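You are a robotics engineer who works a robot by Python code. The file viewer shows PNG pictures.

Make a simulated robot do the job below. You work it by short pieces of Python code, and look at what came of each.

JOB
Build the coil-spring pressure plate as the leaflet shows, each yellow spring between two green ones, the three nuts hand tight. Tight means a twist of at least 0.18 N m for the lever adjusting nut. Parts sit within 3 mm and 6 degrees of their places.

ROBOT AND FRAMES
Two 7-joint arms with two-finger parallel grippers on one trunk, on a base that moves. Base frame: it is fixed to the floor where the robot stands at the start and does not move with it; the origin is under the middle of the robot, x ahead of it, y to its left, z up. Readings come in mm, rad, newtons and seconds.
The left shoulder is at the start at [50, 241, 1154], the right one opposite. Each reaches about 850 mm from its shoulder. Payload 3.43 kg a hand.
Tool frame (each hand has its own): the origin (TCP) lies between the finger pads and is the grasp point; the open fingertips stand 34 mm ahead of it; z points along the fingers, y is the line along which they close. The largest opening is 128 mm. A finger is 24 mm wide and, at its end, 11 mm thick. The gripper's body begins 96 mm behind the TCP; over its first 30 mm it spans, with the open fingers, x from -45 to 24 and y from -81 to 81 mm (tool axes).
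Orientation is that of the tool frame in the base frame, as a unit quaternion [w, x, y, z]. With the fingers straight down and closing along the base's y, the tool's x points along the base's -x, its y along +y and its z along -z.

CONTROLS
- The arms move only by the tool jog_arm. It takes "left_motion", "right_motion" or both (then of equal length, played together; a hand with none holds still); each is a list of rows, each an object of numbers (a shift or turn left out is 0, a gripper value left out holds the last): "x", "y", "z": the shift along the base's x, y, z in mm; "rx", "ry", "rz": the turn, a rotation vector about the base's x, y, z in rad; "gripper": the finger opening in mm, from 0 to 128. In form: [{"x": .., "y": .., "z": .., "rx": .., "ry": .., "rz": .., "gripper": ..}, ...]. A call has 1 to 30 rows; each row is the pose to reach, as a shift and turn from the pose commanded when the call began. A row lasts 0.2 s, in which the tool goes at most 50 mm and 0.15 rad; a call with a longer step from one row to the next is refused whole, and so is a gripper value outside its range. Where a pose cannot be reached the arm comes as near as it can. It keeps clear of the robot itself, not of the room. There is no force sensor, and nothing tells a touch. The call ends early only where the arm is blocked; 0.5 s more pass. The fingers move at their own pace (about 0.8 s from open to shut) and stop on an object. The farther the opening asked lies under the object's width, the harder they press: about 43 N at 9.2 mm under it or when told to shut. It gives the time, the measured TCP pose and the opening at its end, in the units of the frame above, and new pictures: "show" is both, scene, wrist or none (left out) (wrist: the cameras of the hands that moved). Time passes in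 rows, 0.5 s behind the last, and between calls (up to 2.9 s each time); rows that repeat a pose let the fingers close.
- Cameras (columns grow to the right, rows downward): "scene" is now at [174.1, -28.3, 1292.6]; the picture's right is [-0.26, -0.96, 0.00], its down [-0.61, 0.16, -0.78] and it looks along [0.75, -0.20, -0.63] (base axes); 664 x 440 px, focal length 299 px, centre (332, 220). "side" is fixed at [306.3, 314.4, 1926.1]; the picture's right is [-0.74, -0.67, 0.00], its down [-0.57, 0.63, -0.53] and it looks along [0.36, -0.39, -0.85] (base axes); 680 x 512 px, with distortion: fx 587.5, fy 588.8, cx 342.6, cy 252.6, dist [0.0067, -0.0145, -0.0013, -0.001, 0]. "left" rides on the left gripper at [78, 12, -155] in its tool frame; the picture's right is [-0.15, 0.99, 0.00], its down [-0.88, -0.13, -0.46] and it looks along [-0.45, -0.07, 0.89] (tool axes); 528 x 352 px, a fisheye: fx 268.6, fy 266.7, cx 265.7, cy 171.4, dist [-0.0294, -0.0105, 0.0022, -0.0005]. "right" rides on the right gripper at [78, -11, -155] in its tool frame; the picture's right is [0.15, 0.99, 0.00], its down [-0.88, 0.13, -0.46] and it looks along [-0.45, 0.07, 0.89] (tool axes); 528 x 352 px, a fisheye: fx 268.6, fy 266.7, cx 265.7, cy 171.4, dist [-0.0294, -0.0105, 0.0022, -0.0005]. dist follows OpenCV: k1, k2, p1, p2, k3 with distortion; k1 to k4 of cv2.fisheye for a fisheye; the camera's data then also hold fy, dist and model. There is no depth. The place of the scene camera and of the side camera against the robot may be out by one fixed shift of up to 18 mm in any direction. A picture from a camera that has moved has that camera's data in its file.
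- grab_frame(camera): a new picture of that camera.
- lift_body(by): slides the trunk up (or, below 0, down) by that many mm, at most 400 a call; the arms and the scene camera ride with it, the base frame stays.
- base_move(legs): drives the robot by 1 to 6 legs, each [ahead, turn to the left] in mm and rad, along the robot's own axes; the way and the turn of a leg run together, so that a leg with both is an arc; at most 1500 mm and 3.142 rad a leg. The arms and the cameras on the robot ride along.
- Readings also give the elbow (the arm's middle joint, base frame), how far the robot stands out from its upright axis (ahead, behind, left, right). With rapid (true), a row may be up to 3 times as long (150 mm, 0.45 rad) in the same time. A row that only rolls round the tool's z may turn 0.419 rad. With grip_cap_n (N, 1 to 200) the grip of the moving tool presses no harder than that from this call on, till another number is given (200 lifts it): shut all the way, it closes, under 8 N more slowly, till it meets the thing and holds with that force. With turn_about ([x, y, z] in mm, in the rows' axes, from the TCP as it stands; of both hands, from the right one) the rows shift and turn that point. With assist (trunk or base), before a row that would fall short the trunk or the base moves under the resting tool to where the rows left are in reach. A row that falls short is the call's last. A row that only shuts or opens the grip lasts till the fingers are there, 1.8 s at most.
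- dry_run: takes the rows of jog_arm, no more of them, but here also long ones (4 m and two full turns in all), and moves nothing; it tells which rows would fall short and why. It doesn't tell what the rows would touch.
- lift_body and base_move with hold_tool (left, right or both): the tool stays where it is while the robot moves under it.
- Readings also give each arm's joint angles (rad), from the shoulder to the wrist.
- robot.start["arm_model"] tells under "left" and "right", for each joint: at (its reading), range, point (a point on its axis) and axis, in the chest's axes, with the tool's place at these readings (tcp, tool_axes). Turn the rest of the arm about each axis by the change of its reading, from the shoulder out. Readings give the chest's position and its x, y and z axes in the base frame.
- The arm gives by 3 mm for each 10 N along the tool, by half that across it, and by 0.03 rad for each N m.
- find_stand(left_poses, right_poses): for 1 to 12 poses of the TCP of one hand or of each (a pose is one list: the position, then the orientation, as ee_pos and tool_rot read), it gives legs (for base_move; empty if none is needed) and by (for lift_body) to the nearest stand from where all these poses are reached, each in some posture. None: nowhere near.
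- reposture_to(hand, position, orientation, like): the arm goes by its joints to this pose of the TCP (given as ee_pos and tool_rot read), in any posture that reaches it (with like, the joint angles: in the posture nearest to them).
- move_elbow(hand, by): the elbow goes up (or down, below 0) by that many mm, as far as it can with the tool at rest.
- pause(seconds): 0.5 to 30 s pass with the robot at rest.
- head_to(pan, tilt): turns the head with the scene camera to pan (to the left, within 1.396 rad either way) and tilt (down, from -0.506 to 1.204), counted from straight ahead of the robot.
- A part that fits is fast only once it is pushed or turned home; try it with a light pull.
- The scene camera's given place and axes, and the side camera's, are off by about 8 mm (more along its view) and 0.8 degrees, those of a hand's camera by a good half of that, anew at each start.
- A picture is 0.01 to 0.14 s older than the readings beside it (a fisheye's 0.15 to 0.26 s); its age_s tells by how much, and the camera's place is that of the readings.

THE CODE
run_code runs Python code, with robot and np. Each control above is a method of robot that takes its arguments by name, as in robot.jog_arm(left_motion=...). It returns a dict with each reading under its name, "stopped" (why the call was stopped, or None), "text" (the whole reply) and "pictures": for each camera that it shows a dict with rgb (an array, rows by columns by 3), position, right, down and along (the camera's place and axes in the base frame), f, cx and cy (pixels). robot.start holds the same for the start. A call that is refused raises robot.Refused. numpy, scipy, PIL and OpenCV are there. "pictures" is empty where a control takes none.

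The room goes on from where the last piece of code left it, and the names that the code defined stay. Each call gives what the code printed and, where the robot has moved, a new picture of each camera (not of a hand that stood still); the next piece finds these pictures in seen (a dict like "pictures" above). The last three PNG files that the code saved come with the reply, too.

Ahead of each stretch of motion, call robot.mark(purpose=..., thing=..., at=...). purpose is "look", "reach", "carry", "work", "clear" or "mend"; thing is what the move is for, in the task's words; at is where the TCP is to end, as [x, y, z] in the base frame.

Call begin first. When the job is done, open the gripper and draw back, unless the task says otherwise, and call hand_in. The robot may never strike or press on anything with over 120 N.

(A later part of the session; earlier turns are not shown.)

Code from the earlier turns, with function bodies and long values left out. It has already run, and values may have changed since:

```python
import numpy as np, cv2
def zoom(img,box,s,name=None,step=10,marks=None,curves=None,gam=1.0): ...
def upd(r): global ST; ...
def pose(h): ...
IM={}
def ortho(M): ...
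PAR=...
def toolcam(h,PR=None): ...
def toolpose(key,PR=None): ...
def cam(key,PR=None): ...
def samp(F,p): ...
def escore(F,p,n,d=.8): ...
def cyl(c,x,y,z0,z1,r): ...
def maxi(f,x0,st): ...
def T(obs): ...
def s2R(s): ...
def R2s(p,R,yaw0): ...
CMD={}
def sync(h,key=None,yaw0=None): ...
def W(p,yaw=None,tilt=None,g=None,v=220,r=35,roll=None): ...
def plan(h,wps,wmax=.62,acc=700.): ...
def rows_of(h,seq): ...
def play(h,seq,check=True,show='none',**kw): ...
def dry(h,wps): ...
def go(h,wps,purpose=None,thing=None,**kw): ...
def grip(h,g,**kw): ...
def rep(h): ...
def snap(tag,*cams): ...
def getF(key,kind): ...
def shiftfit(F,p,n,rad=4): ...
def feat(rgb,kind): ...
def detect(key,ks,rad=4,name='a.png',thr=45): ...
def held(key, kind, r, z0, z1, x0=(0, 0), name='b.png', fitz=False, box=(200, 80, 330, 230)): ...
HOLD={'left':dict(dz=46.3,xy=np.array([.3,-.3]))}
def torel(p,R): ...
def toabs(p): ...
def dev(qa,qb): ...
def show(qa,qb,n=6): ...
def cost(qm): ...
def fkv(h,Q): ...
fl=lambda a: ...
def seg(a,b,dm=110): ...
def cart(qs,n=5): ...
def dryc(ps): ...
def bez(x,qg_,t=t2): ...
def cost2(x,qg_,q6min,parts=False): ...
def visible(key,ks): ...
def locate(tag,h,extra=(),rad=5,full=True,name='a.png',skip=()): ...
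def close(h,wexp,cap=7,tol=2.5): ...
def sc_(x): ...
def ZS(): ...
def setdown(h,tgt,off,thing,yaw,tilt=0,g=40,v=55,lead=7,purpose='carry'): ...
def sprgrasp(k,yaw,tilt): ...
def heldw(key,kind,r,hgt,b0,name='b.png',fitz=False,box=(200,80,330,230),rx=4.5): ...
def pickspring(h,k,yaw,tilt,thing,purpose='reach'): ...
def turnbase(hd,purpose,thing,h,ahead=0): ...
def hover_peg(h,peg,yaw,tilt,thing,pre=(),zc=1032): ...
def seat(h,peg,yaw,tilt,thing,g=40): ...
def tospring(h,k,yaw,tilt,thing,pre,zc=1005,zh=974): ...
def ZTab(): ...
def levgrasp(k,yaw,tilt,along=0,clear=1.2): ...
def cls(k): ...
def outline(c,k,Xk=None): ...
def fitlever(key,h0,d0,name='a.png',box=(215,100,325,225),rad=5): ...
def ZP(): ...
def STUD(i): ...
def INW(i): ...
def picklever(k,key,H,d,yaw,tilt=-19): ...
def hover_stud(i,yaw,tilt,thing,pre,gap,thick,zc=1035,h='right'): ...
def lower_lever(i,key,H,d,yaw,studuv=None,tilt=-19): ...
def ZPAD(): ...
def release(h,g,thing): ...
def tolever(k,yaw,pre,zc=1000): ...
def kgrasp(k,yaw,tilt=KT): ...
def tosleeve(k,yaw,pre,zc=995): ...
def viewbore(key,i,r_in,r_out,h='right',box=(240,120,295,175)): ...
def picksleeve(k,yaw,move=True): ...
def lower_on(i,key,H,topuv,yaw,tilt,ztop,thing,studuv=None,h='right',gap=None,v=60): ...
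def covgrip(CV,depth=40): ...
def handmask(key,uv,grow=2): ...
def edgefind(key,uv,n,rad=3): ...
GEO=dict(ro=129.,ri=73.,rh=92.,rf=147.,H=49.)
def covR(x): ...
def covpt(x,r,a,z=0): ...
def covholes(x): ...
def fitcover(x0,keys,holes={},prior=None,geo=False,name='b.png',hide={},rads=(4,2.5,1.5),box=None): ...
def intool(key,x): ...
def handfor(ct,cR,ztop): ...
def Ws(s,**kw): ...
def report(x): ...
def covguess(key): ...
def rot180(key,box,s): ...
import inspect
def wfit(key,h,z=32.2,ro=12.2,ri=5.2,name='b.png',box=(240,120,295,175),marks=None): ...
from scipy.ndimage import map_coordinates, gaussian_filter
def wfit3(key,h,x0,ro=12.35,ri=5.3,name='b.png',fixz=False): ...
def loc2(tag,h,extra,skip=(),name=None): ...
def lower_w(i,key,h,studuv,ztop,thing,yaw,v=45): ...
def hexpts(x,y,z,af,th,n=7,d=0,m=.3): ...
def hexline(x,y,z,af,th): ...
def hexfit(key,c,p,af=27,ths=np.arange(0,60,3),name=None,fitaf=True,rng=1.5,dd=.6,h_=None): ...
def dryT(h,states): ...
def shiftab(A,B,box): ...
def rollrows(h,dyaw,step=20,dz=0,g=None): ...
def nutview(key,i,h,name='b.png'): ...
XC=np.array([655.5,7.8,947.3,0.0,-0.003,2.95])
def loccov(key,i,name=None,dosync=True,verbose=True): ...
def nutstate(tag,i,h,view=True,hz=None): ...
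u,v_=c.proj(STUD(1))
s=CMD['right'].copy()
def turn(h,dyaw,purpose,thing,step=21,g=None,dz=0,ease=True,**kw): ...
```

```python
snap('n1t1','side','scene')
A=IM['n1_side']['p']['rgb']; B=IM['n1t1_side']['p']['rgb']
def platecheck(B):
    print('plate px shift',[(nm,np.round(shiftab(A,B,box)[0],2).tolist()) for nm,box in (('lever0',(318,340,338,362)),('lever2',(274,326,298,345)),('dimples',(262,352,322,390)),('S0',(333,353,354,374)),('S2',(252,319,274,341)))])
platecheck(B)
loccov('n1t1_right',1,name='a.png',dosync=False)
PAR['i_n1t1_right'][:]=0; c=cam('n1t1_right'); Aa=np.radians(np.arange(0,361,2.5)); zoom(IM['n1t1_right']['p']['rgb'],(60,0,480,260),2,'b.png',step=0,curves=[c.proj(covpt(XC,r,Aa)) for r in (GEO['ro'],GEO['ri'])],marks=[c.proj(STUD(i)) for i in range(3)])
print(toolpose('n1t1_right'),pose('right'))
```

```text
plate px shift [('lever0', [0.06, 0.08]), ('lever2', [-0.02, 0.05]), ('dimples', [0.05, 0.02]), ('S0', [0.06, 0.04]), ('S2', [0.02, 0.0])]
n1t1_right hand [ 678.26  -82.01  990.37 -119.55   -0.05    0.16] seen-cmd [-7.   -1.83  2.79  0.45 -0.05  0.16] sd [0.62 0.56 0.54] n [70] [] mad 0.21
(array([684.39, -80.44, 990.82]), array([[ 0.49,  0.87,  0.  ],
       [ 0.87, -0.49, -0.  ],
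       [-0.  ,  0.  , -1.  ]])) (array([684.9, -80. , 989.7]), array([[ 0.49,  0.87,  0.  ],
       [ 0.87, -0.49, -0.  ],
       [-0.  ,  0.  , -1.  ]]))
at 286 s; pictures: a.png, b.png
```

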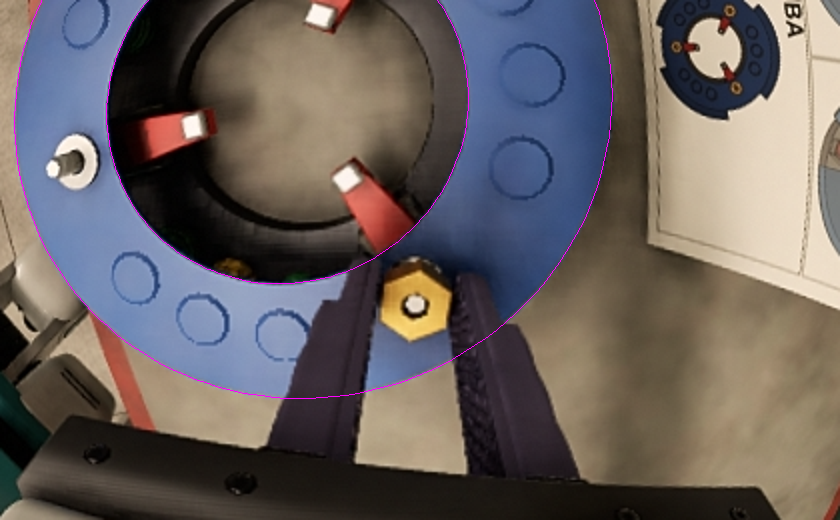

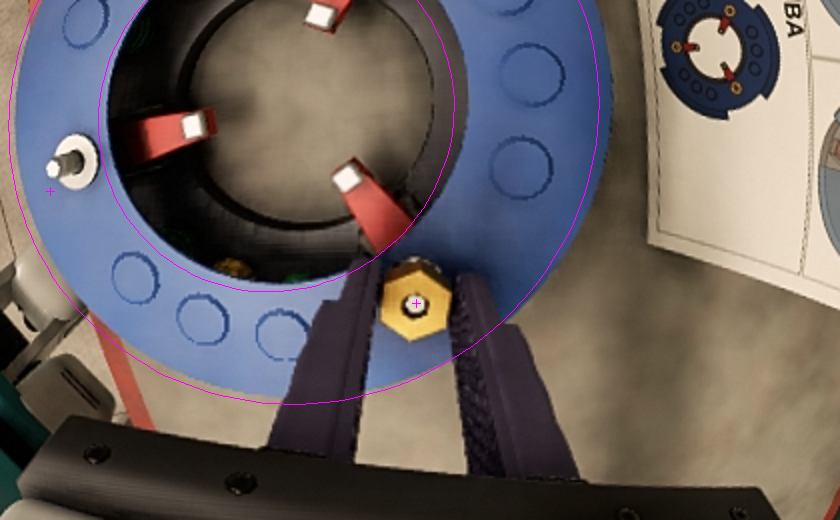

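```python
print(IM['n1t1_right']['p'].get('age_s'))
key,st,v=nutstate('n1t1b',1,'right'); print(IM[key]['p'].get('age_s'))
print(shiftab(IM['n1t1_right']['p']['rgb'],IM[key]['p']['rgb'],(75,55,125,105)))
```

```text
0.193
n1t1b_right hand [ 678.23  -82.    990.37 -119.55   -0.05    0.16] seen-cmd [-7.02 -1.82  2.78  0.45 -0.05  0.16] sd [0.62 0.56 0.54] n [71] [] mad 0.2
n1t1b_right hex [ 0.29  0.21 28.83 25.  ] 109
nut top - stud top [-6.4  -1.46  2.58]
0.193
([-0.0, -0.0], 1.0)
at 286 s; pictures: b.png
```

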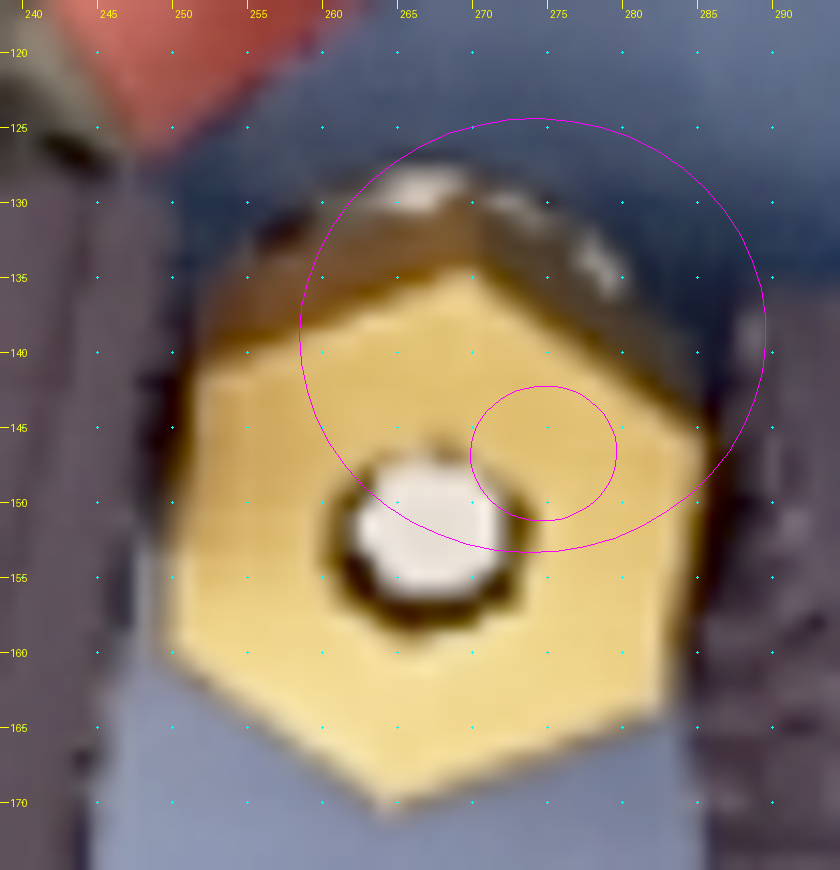

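```python
src=inspect.getsource(loccov).replace("def loccov(key,i,name=None,dosync=True,verbose=True):","def loccov(key,i,name=None,dosync=True,verbose=True,on=None):")
src=src.replace("r.append(z/[1.5,1.5,1.5,.004,.004,.004]); return","r.append(z/[1.5,1.5,2,.004,.004,.004 if on is None else .1])\n            if on is not None: pt,Rt=toolpose(key); r.append(((pt+Rt@on)[:2]-SXY[i])/.4)\n            return").replace("enumerate((4,2.5,1.5))","enumerate((4,2.5,1.5) if on is None else (8,4,2.5,1.5))").replace("if it>=1:","if rad<3:")
exec(src)
SXY={0:np.array([564.8,24.4]),1:np.array([684.4,-79.9]),2:np.array([715.8,76.0])}
def nutstate(tag,i,h,view=True,on=True,new=True):
    key=tag+'_'+h
    if new: snap(tag,h)
    v,im=hexfit(key,toolcam(h),HOLD[h]['off'],af=25,h_=12.8,rng=2.25,fitaf=False)
    st=loccov(key,i,dosync=False,on=np.r_[v[:2],HOLD[h]['off'][2]] if on else None)
    if view: nutview(key,i,h)
    return key,st,v
for t_ in ('n1e','n1f','n1t1'): nutstate(t_,1,'right',view=False,new=False)
turn('right',-120,'work','nut')
key,st,v=nutstate('n1t2',1,'right')
```

```text
n1e_right hex [ 0.4   0.36 28.57 25.  ] 78
n1e_right hand [ 684.83  -79.32  991.37 -299.48   -0.11    0.01] seen-cmd [  -0.43    0.85    3.78 -179.48   -0.11    0.01] sd [0.39 0.32 0.91] n [39, 34] ['S0'] mad 0.16
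n1f_right hex [ 0.41  0.39 28.66 25.  ] 76
n1f_right hand [ 684.76  -79.41  991.48 -299.47    0.05   -0.03] seen-cmd [  -0.49    0.77    3.9  -179.47    0.05   -0.03] sd [0.39 0.27 0.65] n [39, 34] ['S0'] mad 0.14
n1t1_right hex [ 0.26  0.25 29.15 25.  ] 110
n1t1_right hand [ 683.99  -80.18  990.53 -115.98    0.05    0.15] seen-cmd [-1.26 -0.    2.95  4.02  0.05  0.15] sd [0.37 0.4  0.42] n [71] ['S0'] mad 0.23
right cmd [ 685.25  -80.18  987.58 -240.      0.      0.  ] read-cmd [-0.25  0.48  1.62  0.25 -0.11  0.2 ] w 28.4 q [ 1.78  0.38 -1.61  1.52 -1.38  1.62  2.54] elbow [ 644. -374. 1206.] chest z 1146.4 t 288.2
n1t2_right hex [ 0.36  0.6  28.23 25.  ] 105
n1t2_right hand [ 684.67  -79.15  990.25 -237.79   -0.19    0.11] seen-cmd [-0.58  1.03  2.67  2.21 -0.19  0.11] sd [0.38 0.28 0.56] n [34, 12] [] mad 0.13
nut top - stud top [-0.26  0.8   2.47]
at 288 s; pictures: scene, right, side, b.png
```

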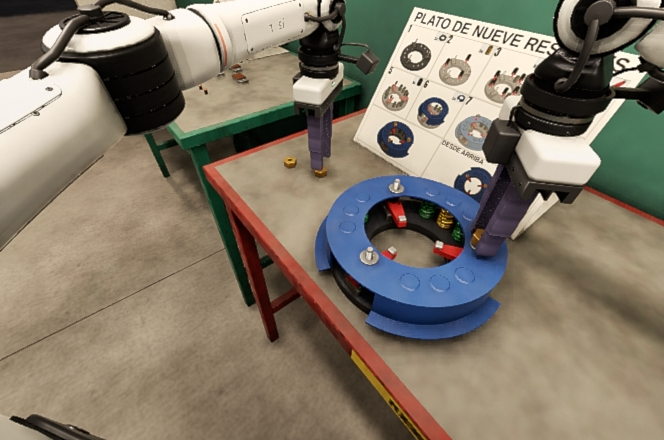

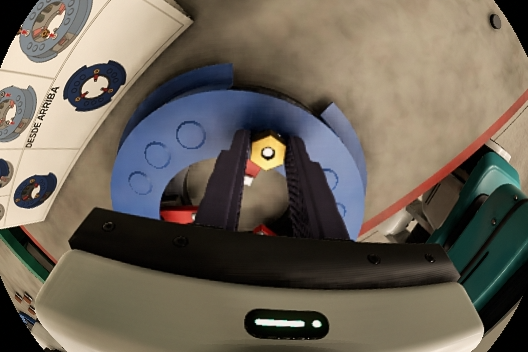

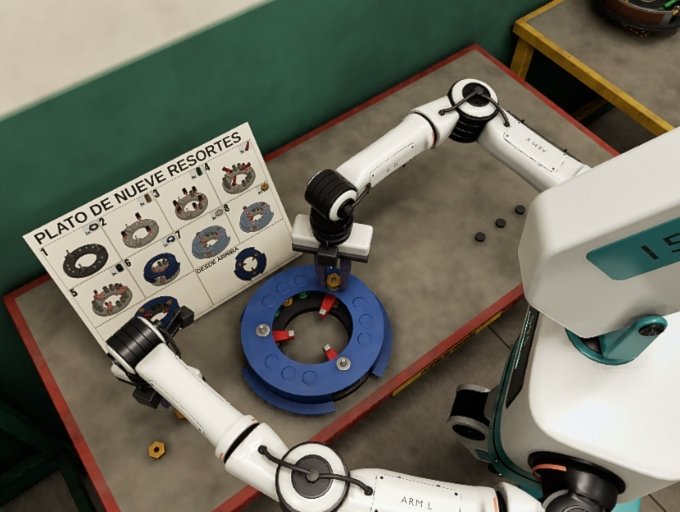

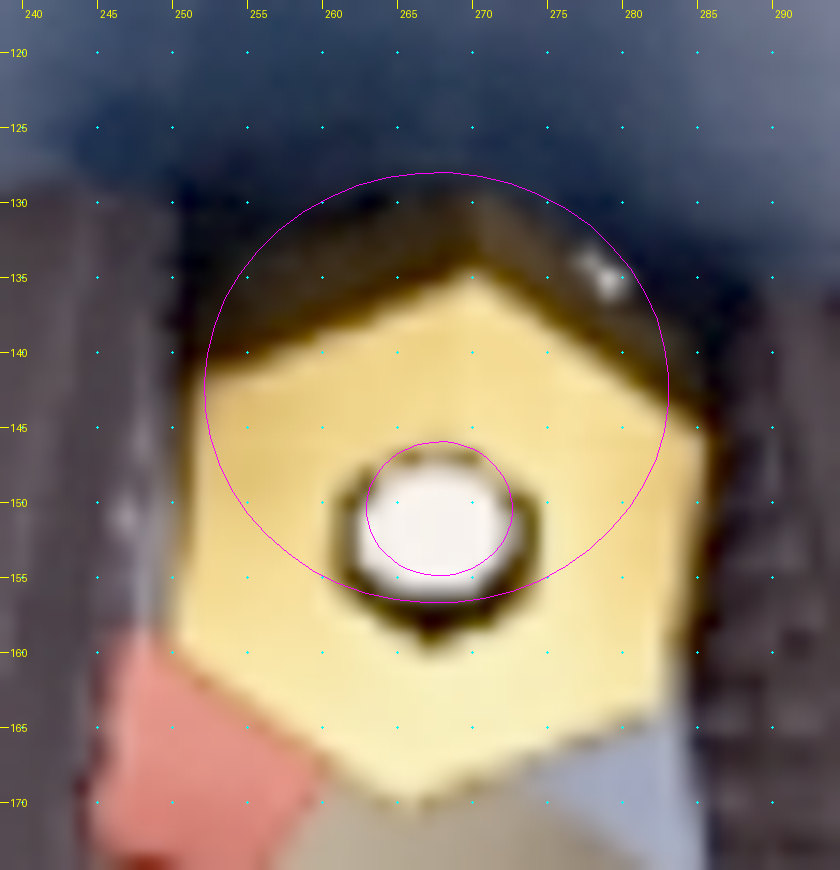

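```python
def rollseq(dyaw,step=23):
    n=int(np.ceil(abs(dyaw)/step+1)); wgt=np.ones(n); wgt[0]=wgt[-1]=.5; return np.radians(dyaw)*np.cumsum(wgt)/wgt.sum()
def windback(h,dyaw=300,g=42):
    rows=[dict(gripper=float(g))]+[dict(rz=float(a)) for a in rollseq(dyaw)]
    t=robot.dry_run(**{h+'_motion':rows})['text']
    if 'every row' not in t: raise RuntimeError(t)
    robot.mark(purpose='work',thing='nut',at=fl(CMD[h][:3]))
    r=upd(robot.jog_arm(**{h+'_motion':rows})); CMD[h][3]+=dyaw; rep(h)
    if r['stopped']: print(r['text']); raise RuntimeError('stopped')
windback('right')
HOLD['right']['off'][2]=19.5
snap('n1w1','right'); key='n1w1_right'
v,im=hexfit(key,toolcam('right'),HOLD['right']['off'],af=25,h_=12.8,rng=2.25,name='a.png')
st=loccov(key,1,dosync=False,on=np.r_[v[:2],19.5]); nutview(key,1,'right')
```

```text
right cmd [685.25 -80.18 987.58  60.     0.     0.  ] read-cmd [ 0.35  0.68  0.12  0.36 -0.28  0.43] w 42.5 q [ 1.66  0.37 -1.44  1.51 -1.49  1.74 -2.68] elbow [ 648. -371. 1174.] chest z 1144.6 t 292.1
n1w1_right hex [ 0.49  0.35 28.37 25.07] 90
n1w1_right hand [684.98 -78.81 986.13  58.92  -0.25   0.26] seen-cmd [-0.28  1.37 -1.46 -1.08 -0.25  0.26] sd [0.38 0.33 0.91] n [37, 32] ['S0'] mad 0.23
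nut top - stud top [-0.4   1.34  0.84]
at 292 s; pictures: scene, right, side, a.png, b.png
```

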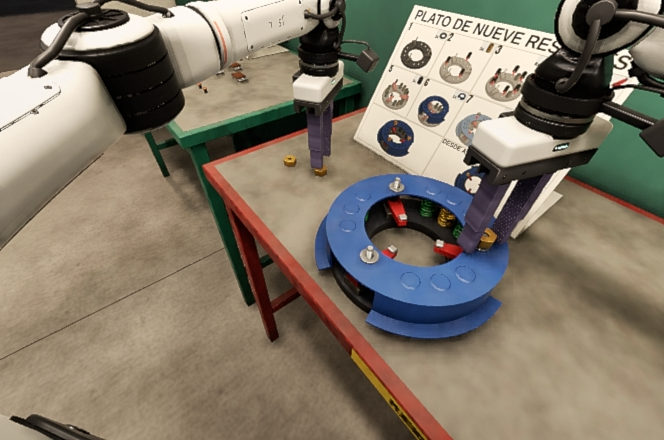

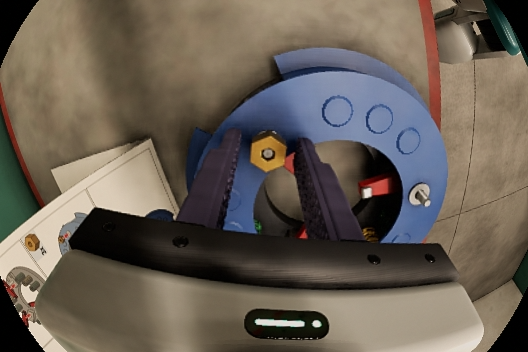

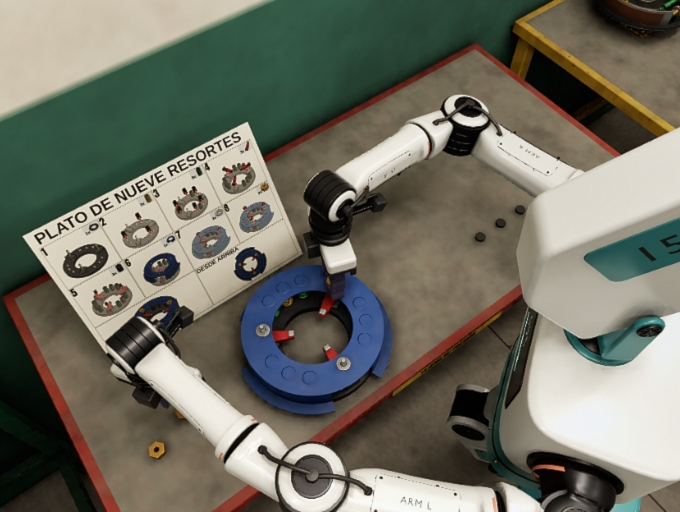

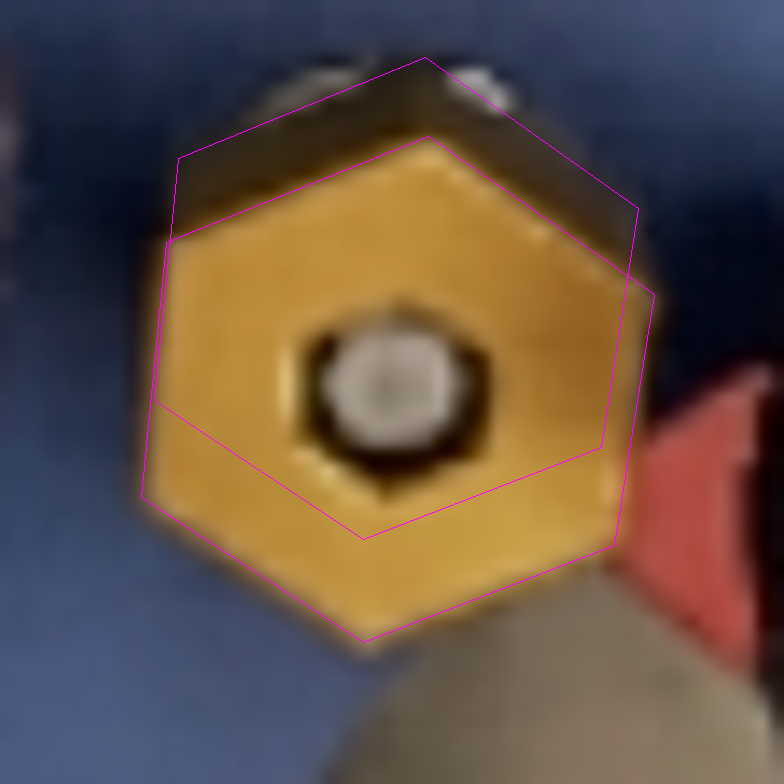

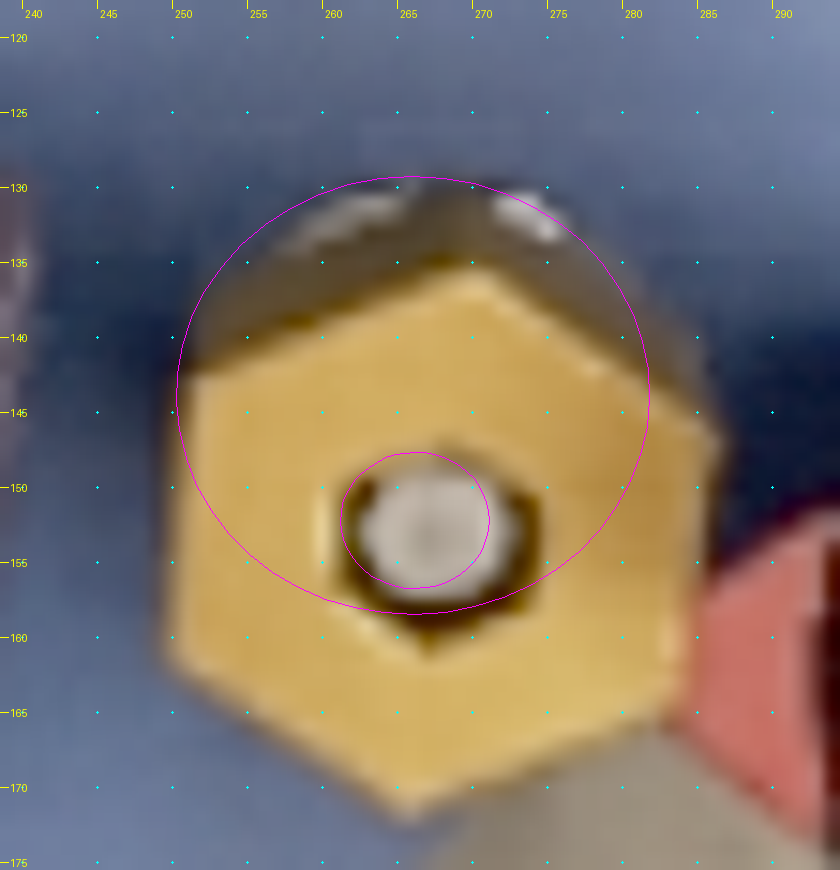

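```python
def stroke(h,dyaw=-300,cap=15,closefirst=True,step=23):
    rows=([dict(gripper=0.)] if closefirst else [])+[dict(rz=float(a)) for a in rollseq(dyaw,step)]
    t=robot.dry_run(**{h+'_motion':rows})['text']
    if 'every row' not in t: raise RuntimeError(t)
    robot.mark(purpose='work',thing='nut',at=fl(CMD[h][:3]))
    r=upd(robot.jog_arm(**{h+'_motion':rows},grip_cap_n=cap)); CMD[h][3]+=dyaw; rep(h)
    if r['stopped']: print(r['text']); raise RuntimeError('stopped')
def studpar(key,h,v,z):
    # height of the stud's top over the nut's top, from its place in the hole
    tc=toolcam(h); rgb=IM[key]['p']['rgb'].astype(np.float32); B=gaussian_filter(rgb[...,2],.4); a=np.linspace(0,2*np.pi,40,endpoint=False)
    def ring(x,y,zz,r):
        uv=tc.proj(np.c_[x+r*np.cos(a),y+r*np.sin(a),np.full(40,zz)]); return map_coordinates(B,[uv[:,1],uv[:,0]],order=1)
    best=max([((ring(v[0],v[1]+dy,z+dz,3.1)-ring(v[0],v[1]+dy,z+dz,4.1)).clip(-20,70).mean(),dz,dy) for dz in np.arange(-6,6,.1) for dy in np.arange(-.6,.61,.2)])
    return round(best[1],2),round(best[2],1),round(float(best[0]))
def look(tag,i,h,name='b.png',new=True):
    key=tag+'_'+h
    if new: snap(tag,h)
    with contextlib.redirect_stdout(io.StringIO()):
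        v,im=hexfit(key,toolcam(h),HOLD[h]['off'],af=25,h_=12.8,rng=2.25,fitaf=False)
        st=loccov(key,i,dosync=False,on=np.r_[v[:2],HOLD[h]['off'][2]])
    print(key,'nut in tool',v[:3].round(2),'hand',st[:4].round(2),'nut top above stud top (dz,dy,score)',studpar(key,h,v,HOLD[h]['off'][2]))
    if name: m=toolcam(h).proj(np.r_[v[:2],HOLD[h]['off'][2]]).round().astype(int); zoom(IM[key]['p']['rgb'],(m[0]-30,m[1]-32,m[0]+30,m[1]+24),10,name,gam=.7,step=5)
    return v,st
import io,contextlib
HOLD['right']['off'][2]=22
for t_ in('n1f','n1t1','n1t2'): look(t_,1,'right',None,False)
HOLD['right']['off'][2]=19; look('n1w1',1,'right',None,False)
stroke('right'); look('n1t3',1,'right')
```

```text
n1f_right nut in tool [ 0.41  0.39 28.66] hand [684.76 -79.41 991.48  60.53] nut top above stud top (dz,dy,score) (2.7, -0.4, 48)
n1t1_right nut in tool [ 0.26  0.25 29.15] hand [ 683.99  -80.18  990.53 -115.98] nut top above stud top (dz,dy,score) (1.4, -0.2, 70)
n1t2_right nut in tool [ 0.36  0.6  28.23] hand [684.67 -79.15 990.25 122.21] nut top above stud top (dz,dy,score) (1.4, -0.4, 70)
n1w1_right nut in tool [ 0.71  0.32 28.37] hand [685.01 -78.83 986.17  58.93] nut top above stud top (dz,dy,score) (1.0, -0.2, 62)
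right cmd [ 685.25  -80.18  987.58 -240.      0.      0.  ] read-cmd [-0.75  0.48 -1.08 -0.1   0.08  0.31] w 28.4 q [ 1.78  0.38 -1.62  1.52 -1.37  1.61  2.55] elbow [ 646. -376. 1208.] chest z 1146.1 t 297.1
n1t3_right nut in tool [ 0.8   0.53 28.77] hand [ 684.46  -78.88  985.88 -239.25] nut top above stud top (dz,dy,score) (1.1, -0.2, 70)
at 297 s; pictures: scene, right, side, b.png
```

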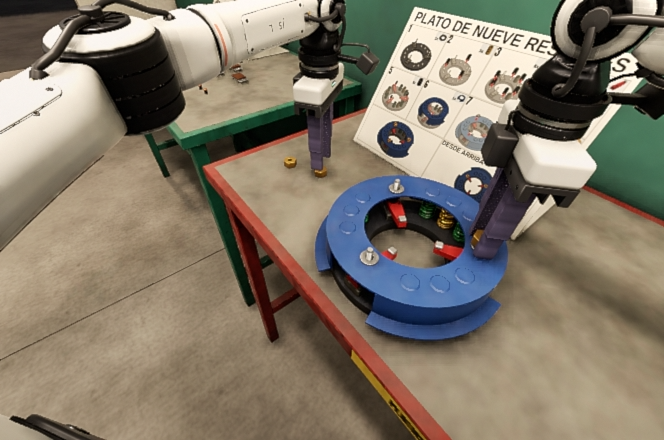

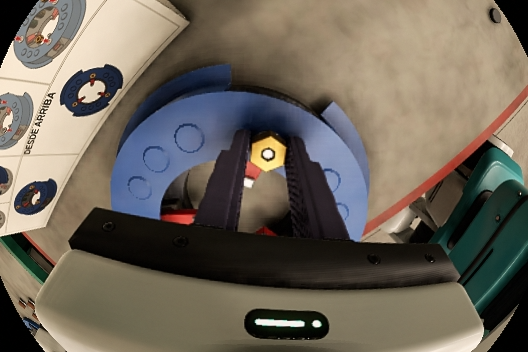

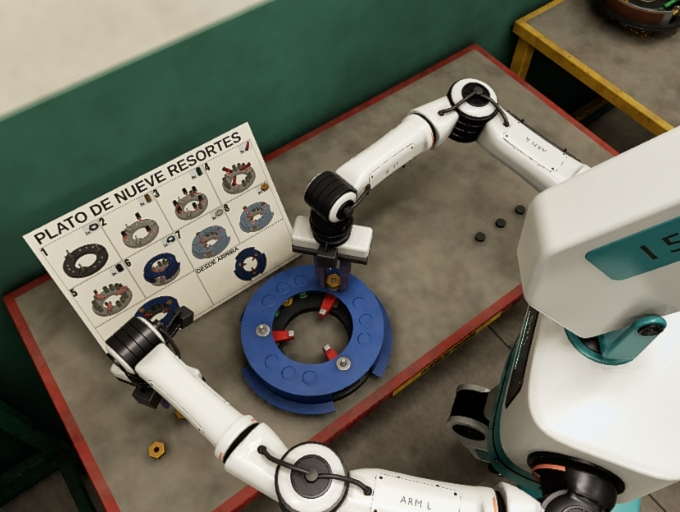

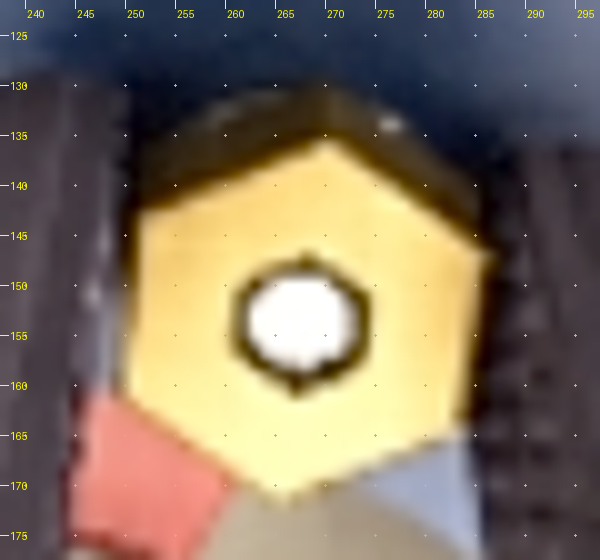

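```python
windback('right'); HOLD['right']['off'][2]=20; look('n1w2',1,'right','a.png')
stroke('right'); look('n1t4',1,'right')
```

```text
right cmd [685.25 -80.18 987.58  60.     0.     0.  ] read-cmd [-0.15 -0.02  0.72  0.26 -0.08  0.31] w 42.6 q [ 1.64  0.38 -1.43  1.52 -1.51  1.74 -2.68] elbow [ 652. -374. 1171.] chest z 1147.3 t 300.9
n1w2_right nut in tool [ 0.58  0.85 27.33] hand [685.28 -79.55 986.71  59.18] nut top above stud top (dz,dy,score) (0.2, 0.0, 70)
right cmd [ 685.25  -80.18  987.58 -240.      0.      0.  ] read-cmd [-0.75  0.38 -1.58 -0.   -0.17  0.3 ] w 28.4 q [ 1.77  0.38 -1.61  1.52 -1.38  1.62  2.55] elbow [ 645. -377. 1203.] chest z 1147.5 t 306.0
n1t4_right nut in tool [ 0.52  0.45 28.95] hand [ 684.48  -79.02  985.39 -237.7 ] nut top above stud top (dz,dy,score) (0.3, -0.2, 70)
at 306 s; pictures: scene, side, a.png, b.png
```

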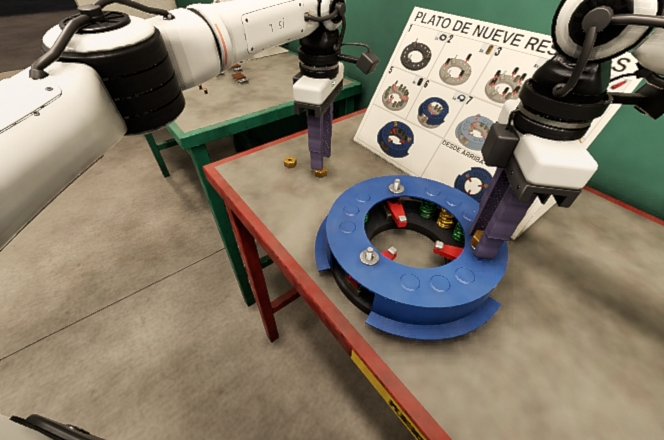

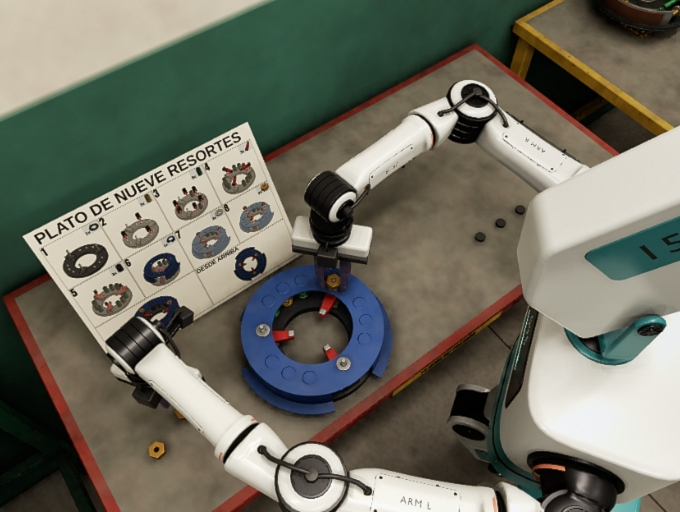

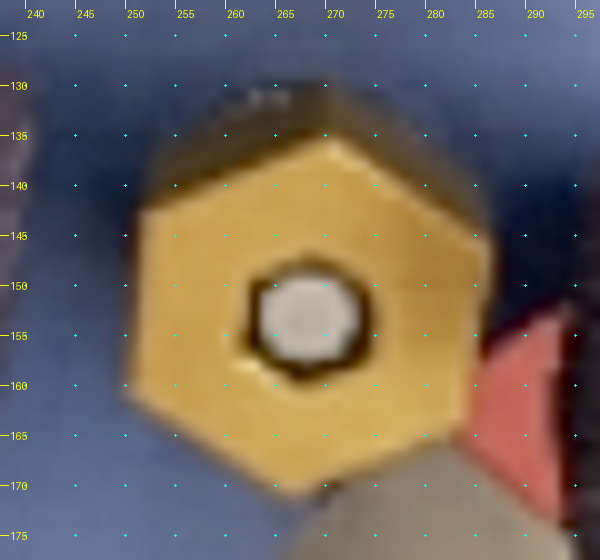

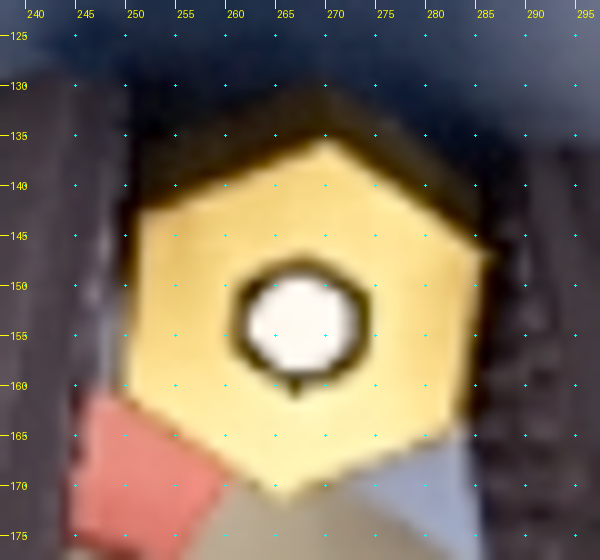

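```python
def sidezoom(tag,i,name='c.png',R=22):
    snap(tag,'scene'); c=cam(tag+'_scene'); u,v=c.proj(STUD(i)-[0,0,8]); return zoom(IM[tag+'_scene']['p']['rgb'],(int(u)-R,int(v)-R,int(u)+R,int(v)+R),16,name,step=0,gam=.7)
windback('right'); HOLD['right']['off'][2]=21; look('n1w3',1,'right','a.png'); sidezoom('n1w3',1)
stroke('right'); look('n1t5',1,'right')
```

```text
right cmd [685.25 -80.18 987.58  60.     0.     0.  ] read-cmd [-0.85  0.68  0.52  0.16 -0.03  0.41] w 42.1 q [ 1.64  0.38 -1.43  1.52 -1.5   1.74 -2.68] elbow [ 652. -373. 1174.] chest z 1149.9 t 309.8
n1w3_right nut in tool [ 0.69  0.3  25.87] hand [684.93 -79.23 986.69  56.51] nut top above stud top (dz,dy,score) (-0.4, 0.0, 70)
right cmd [ 685.25  -80.18  987.58 -240.      0.      0.  ] read-cmd [-1.35 -0.12  0.32 -0.   -0.11  0.2 ] w 28.6 q [ 1.78  0.38 -1.62  1.52 -1.37  1.62  2.55] elbow [ 646. -378. 1207.] chest z 1145.8 t 314.7
n1t5_right nut in tool [ 1.2   0.45 27.07] hand [ 684.18  -78.78  986.22 -239.29] nut top above stud top (dz,dy,score) (-1.2, 0.0, 70)
at 315 s; pictures: scene, side, a.png, c.png, b.png
```

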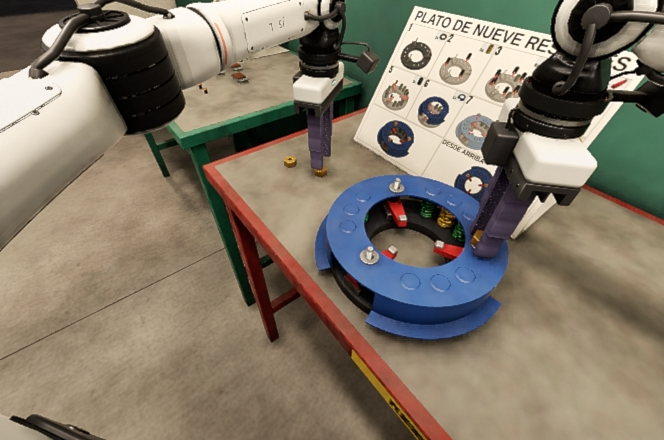

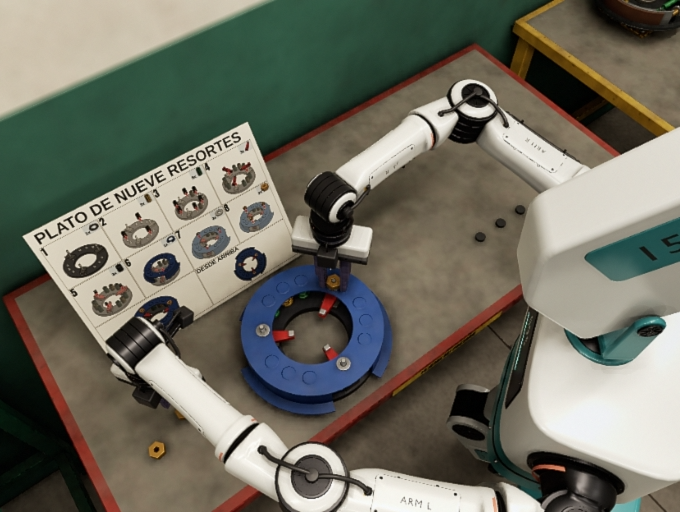

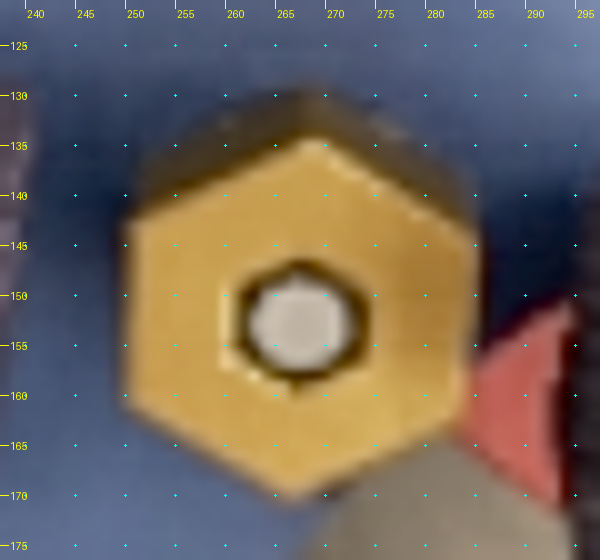

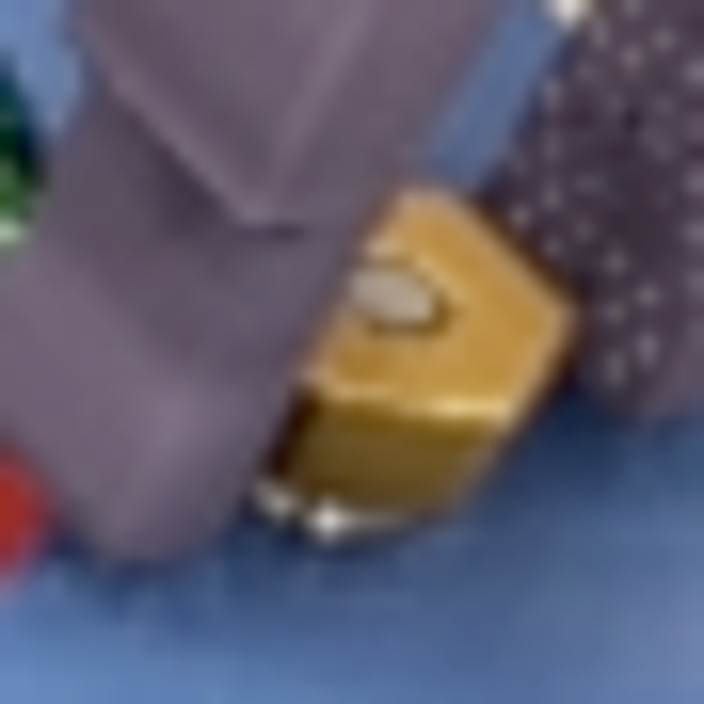

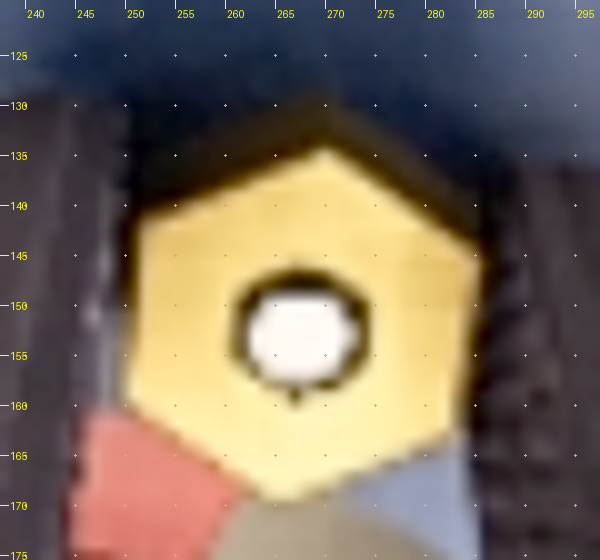

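```python
turn('right',-20,'work','nut',step=7,ease=False); look('n1t6',1,'right')
snap('n1t6','side'); platecheck(IM['n1t6_side']['p']['rgb'])
```

```text
right cmd [ 685.25  -80.18  987.58 -260.      0.      0.  ] read-cmd [-1.15 -0.12  0.22  0.39 -0.06  0.25] w 28.6 q [ 1.79  0.38 -1.63  1.52 -1.36  1.6   2.89] elbow [ 642. -378. 1211.] chest z 1145.7 t 315.8
n1t6_right nut in tool [ 1.25  0.25 28.18] hand [ 684.51  -78.92  985.67 -259.35] nut top above stud top (dz,dy,score) (-1.5, -0.2, 70)
plate px shift [('lever0', [0.03, 0.07]), ('lever2', [-0.02, 0.01]), ('dimples', [0.05, 0.02]), ('S0', [-0.0, 0.06]), ('S2', [-0.03, 0.01])]
at 316 s; pictures: scene, right, side, b.png
```

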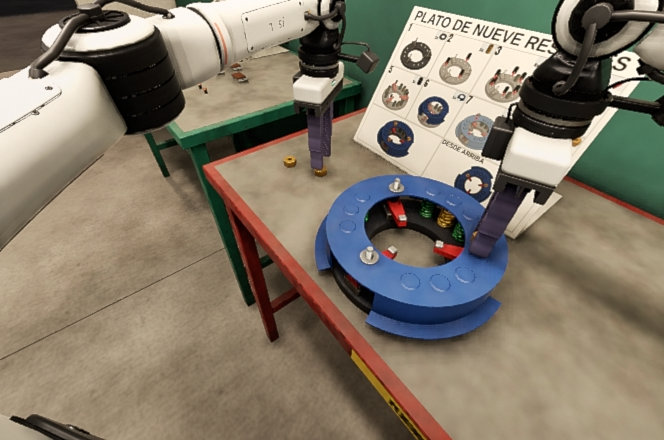

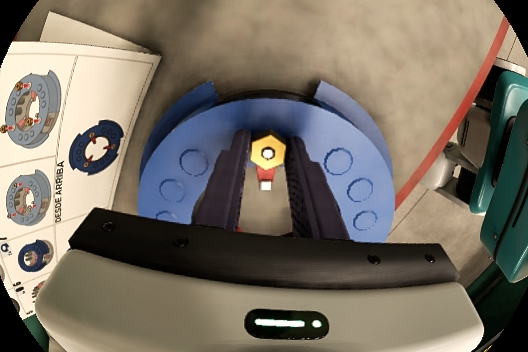

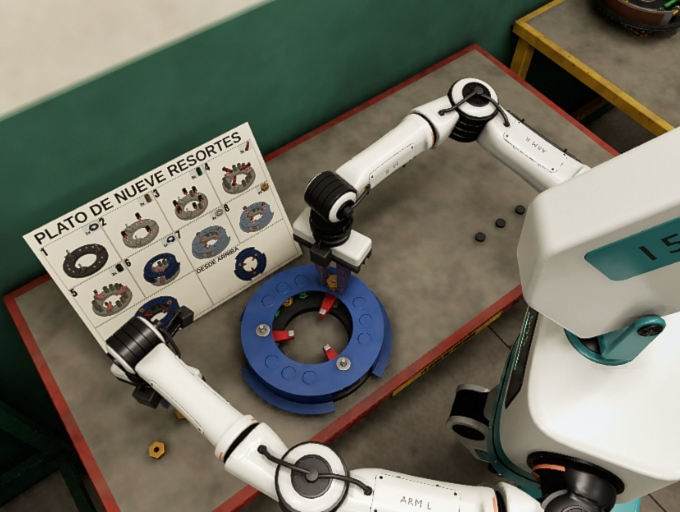

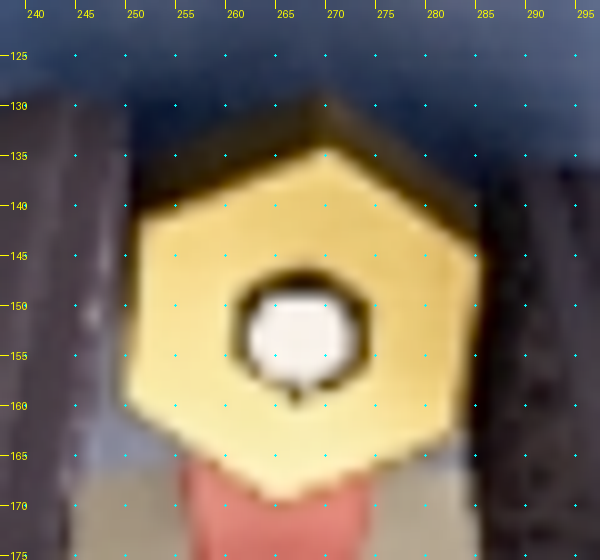

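```python
windback('right'); HOLD['right']['off'][2]=22; look('n1w4',1,'right','a.png'); sidezoom('n1w4',1)
stroke('right'); look('n1t7',1,'right')
```

```text
right cmd [685.25 -80.18 987.58  40.     0.     0.  ] read-cmd [-0.15 -0.32  0.12  0.24 -0.28  0.23] w 42.2 q [ 1.66  0.38 -1.44  1.52 -1.49  1.74 -2.33] elbow [ 650. -372. 1174.] chest z 1146.0 t 319.6
n1w4_right nut in tool [ 0.94  0.73 23.8 ] hand [685.61 -79.66 986.69  36.91] nut top above stud top (dz,dy,score) (-1.2, 0.0, 54)
right cmd [ 685.25  -80.18  987.58 -260.      0.      0.  ] read-cmd [ 0.15 -0.12  0.52  0.55 -0.31  0.19] w 28.0 q [ 1.78  0.38 -1.62  1.52 -1.38  1.61  2.89] elbow [ 645. -373. 1208.] chest z 1149.0 t 324.9
n1t7_right nut in tool [ 1.22  0.1  39.49] hand [ 684.36  -79.07  986.5  -259.11] nut top above stud top (dz,dy,score) (-2.2, 0.0, 69)
at 325 s; pictures: scene, side, a.png, c.png, b.png
```

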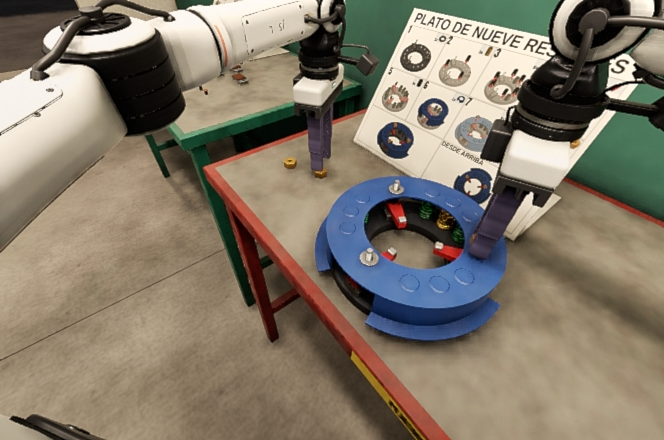

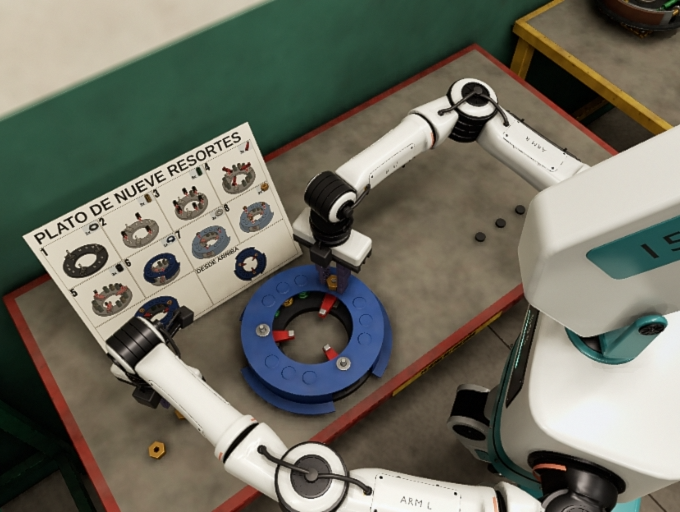

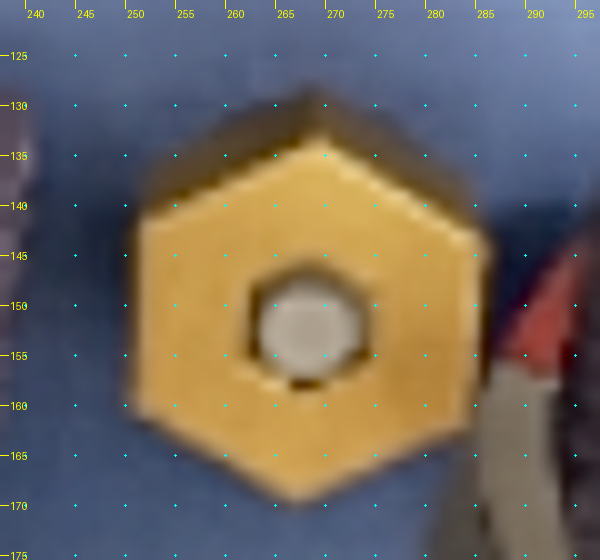

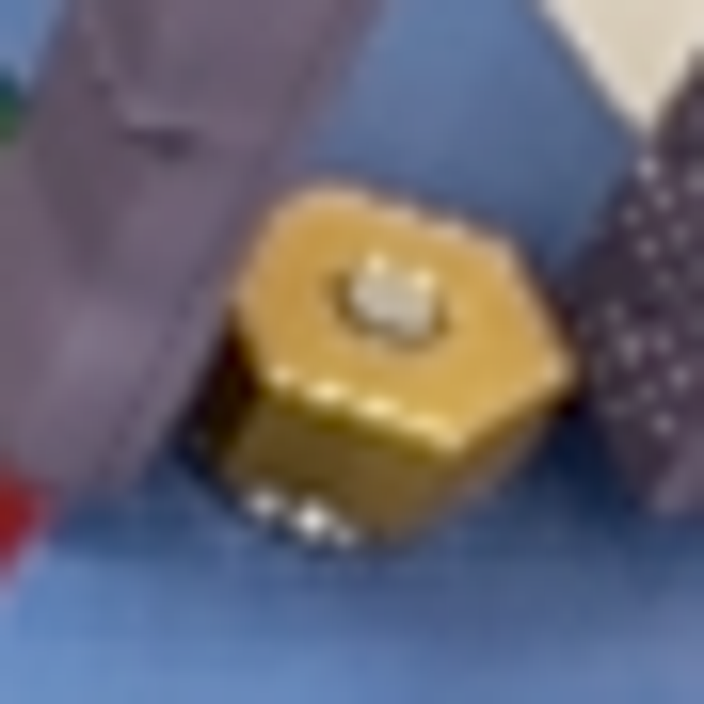

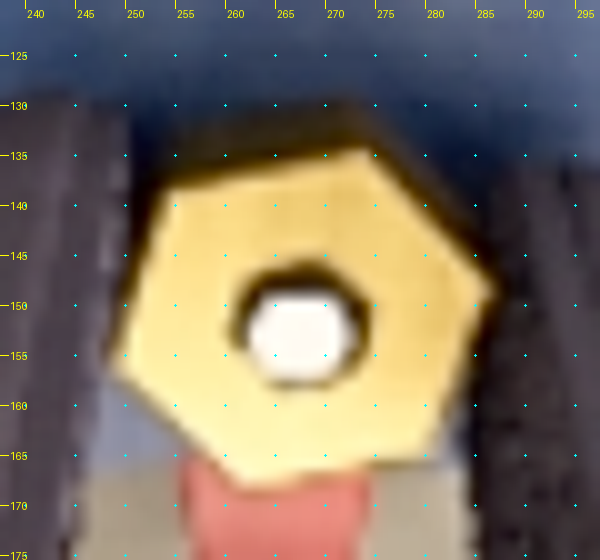

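```python
HOLD['right']['off'][2]=23.5
v0,st0=look('n1t7',1,'right',None,False); print('nut angle in room',(st0[3]+180-v0[2])%60)
windback('right',50,g=38); v0,st0=look('n1w5',1,'right','a.png'); print('nut angle in room',(st0[3]+180-v0[2])%60)
stroke('right',-45,cap=30,step=9); v1_,st1=look('n1t8',1,'right'); print('nut angle in room',(st1[3]+180-v1_[2])%60)
snap('n1t8','side'); platecheck(IM['n1t8_side']['p']['rgb'])
```

```text
n1t7_right nut in tool [ 0.57  0.4  38.57] hand [ 684.7   -79.12  986.23 -258.91] nut top above stud top (dz,dy,score) (-2.3, -0.2, 69)
nut angle in room 2.5204478116306746
right cmd [ 685.25  -80.18  987.58 -210.      0.      0.  ] read-cmd [-0.55  0.18  0.92  0.34 -0.2   0.3 ] w 38.0 q [ 1.74  0.38 -1.57  1.52 -1.41  1.65  2.03] elbow [ 650. -377. 1199.] chest z 1149.0 t 326.5
n1w5_right nut in tool [-0.28  0.68 25.18] hand [ 684.26  -79.64  987.01 -212.62] nut top above stud top (dz,dy,score) (-1.8, -0.2, 67)
nut angle in room 2.20119835386285
right cmd [ 685.25  -80.18  987.58 -255.      0.      0.  ] read-cmd [-2.15 -0.22  0.82  0.94 -0.16  0.02] w 24.7 q [ 1.79  0.38 -1.63  1.53 -1.37  1.61  2.8 ] elbow [ 644. -375. 1210.] chest z 1146.7 t 329.1
n1t8_right nut in tool [ 0.89  0.16 58.39] hand [ 684.23  -79.13  986.36 -251.34] nut top above stud top (dz,dy,score) (-2.6, -0.2, 70)
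nut angle in room 50.2622327915372
plate px shift [('lever0', [0.02, 0.03]), ('lever2', [0.01, 0.01]), ('dimples', [0.14, -0.13]), ('S0', [0.01, -0.12]), ('S2', [0.03, -0.03])]
at 329 s; pictures: scene, right, side, a.png, b.png
```

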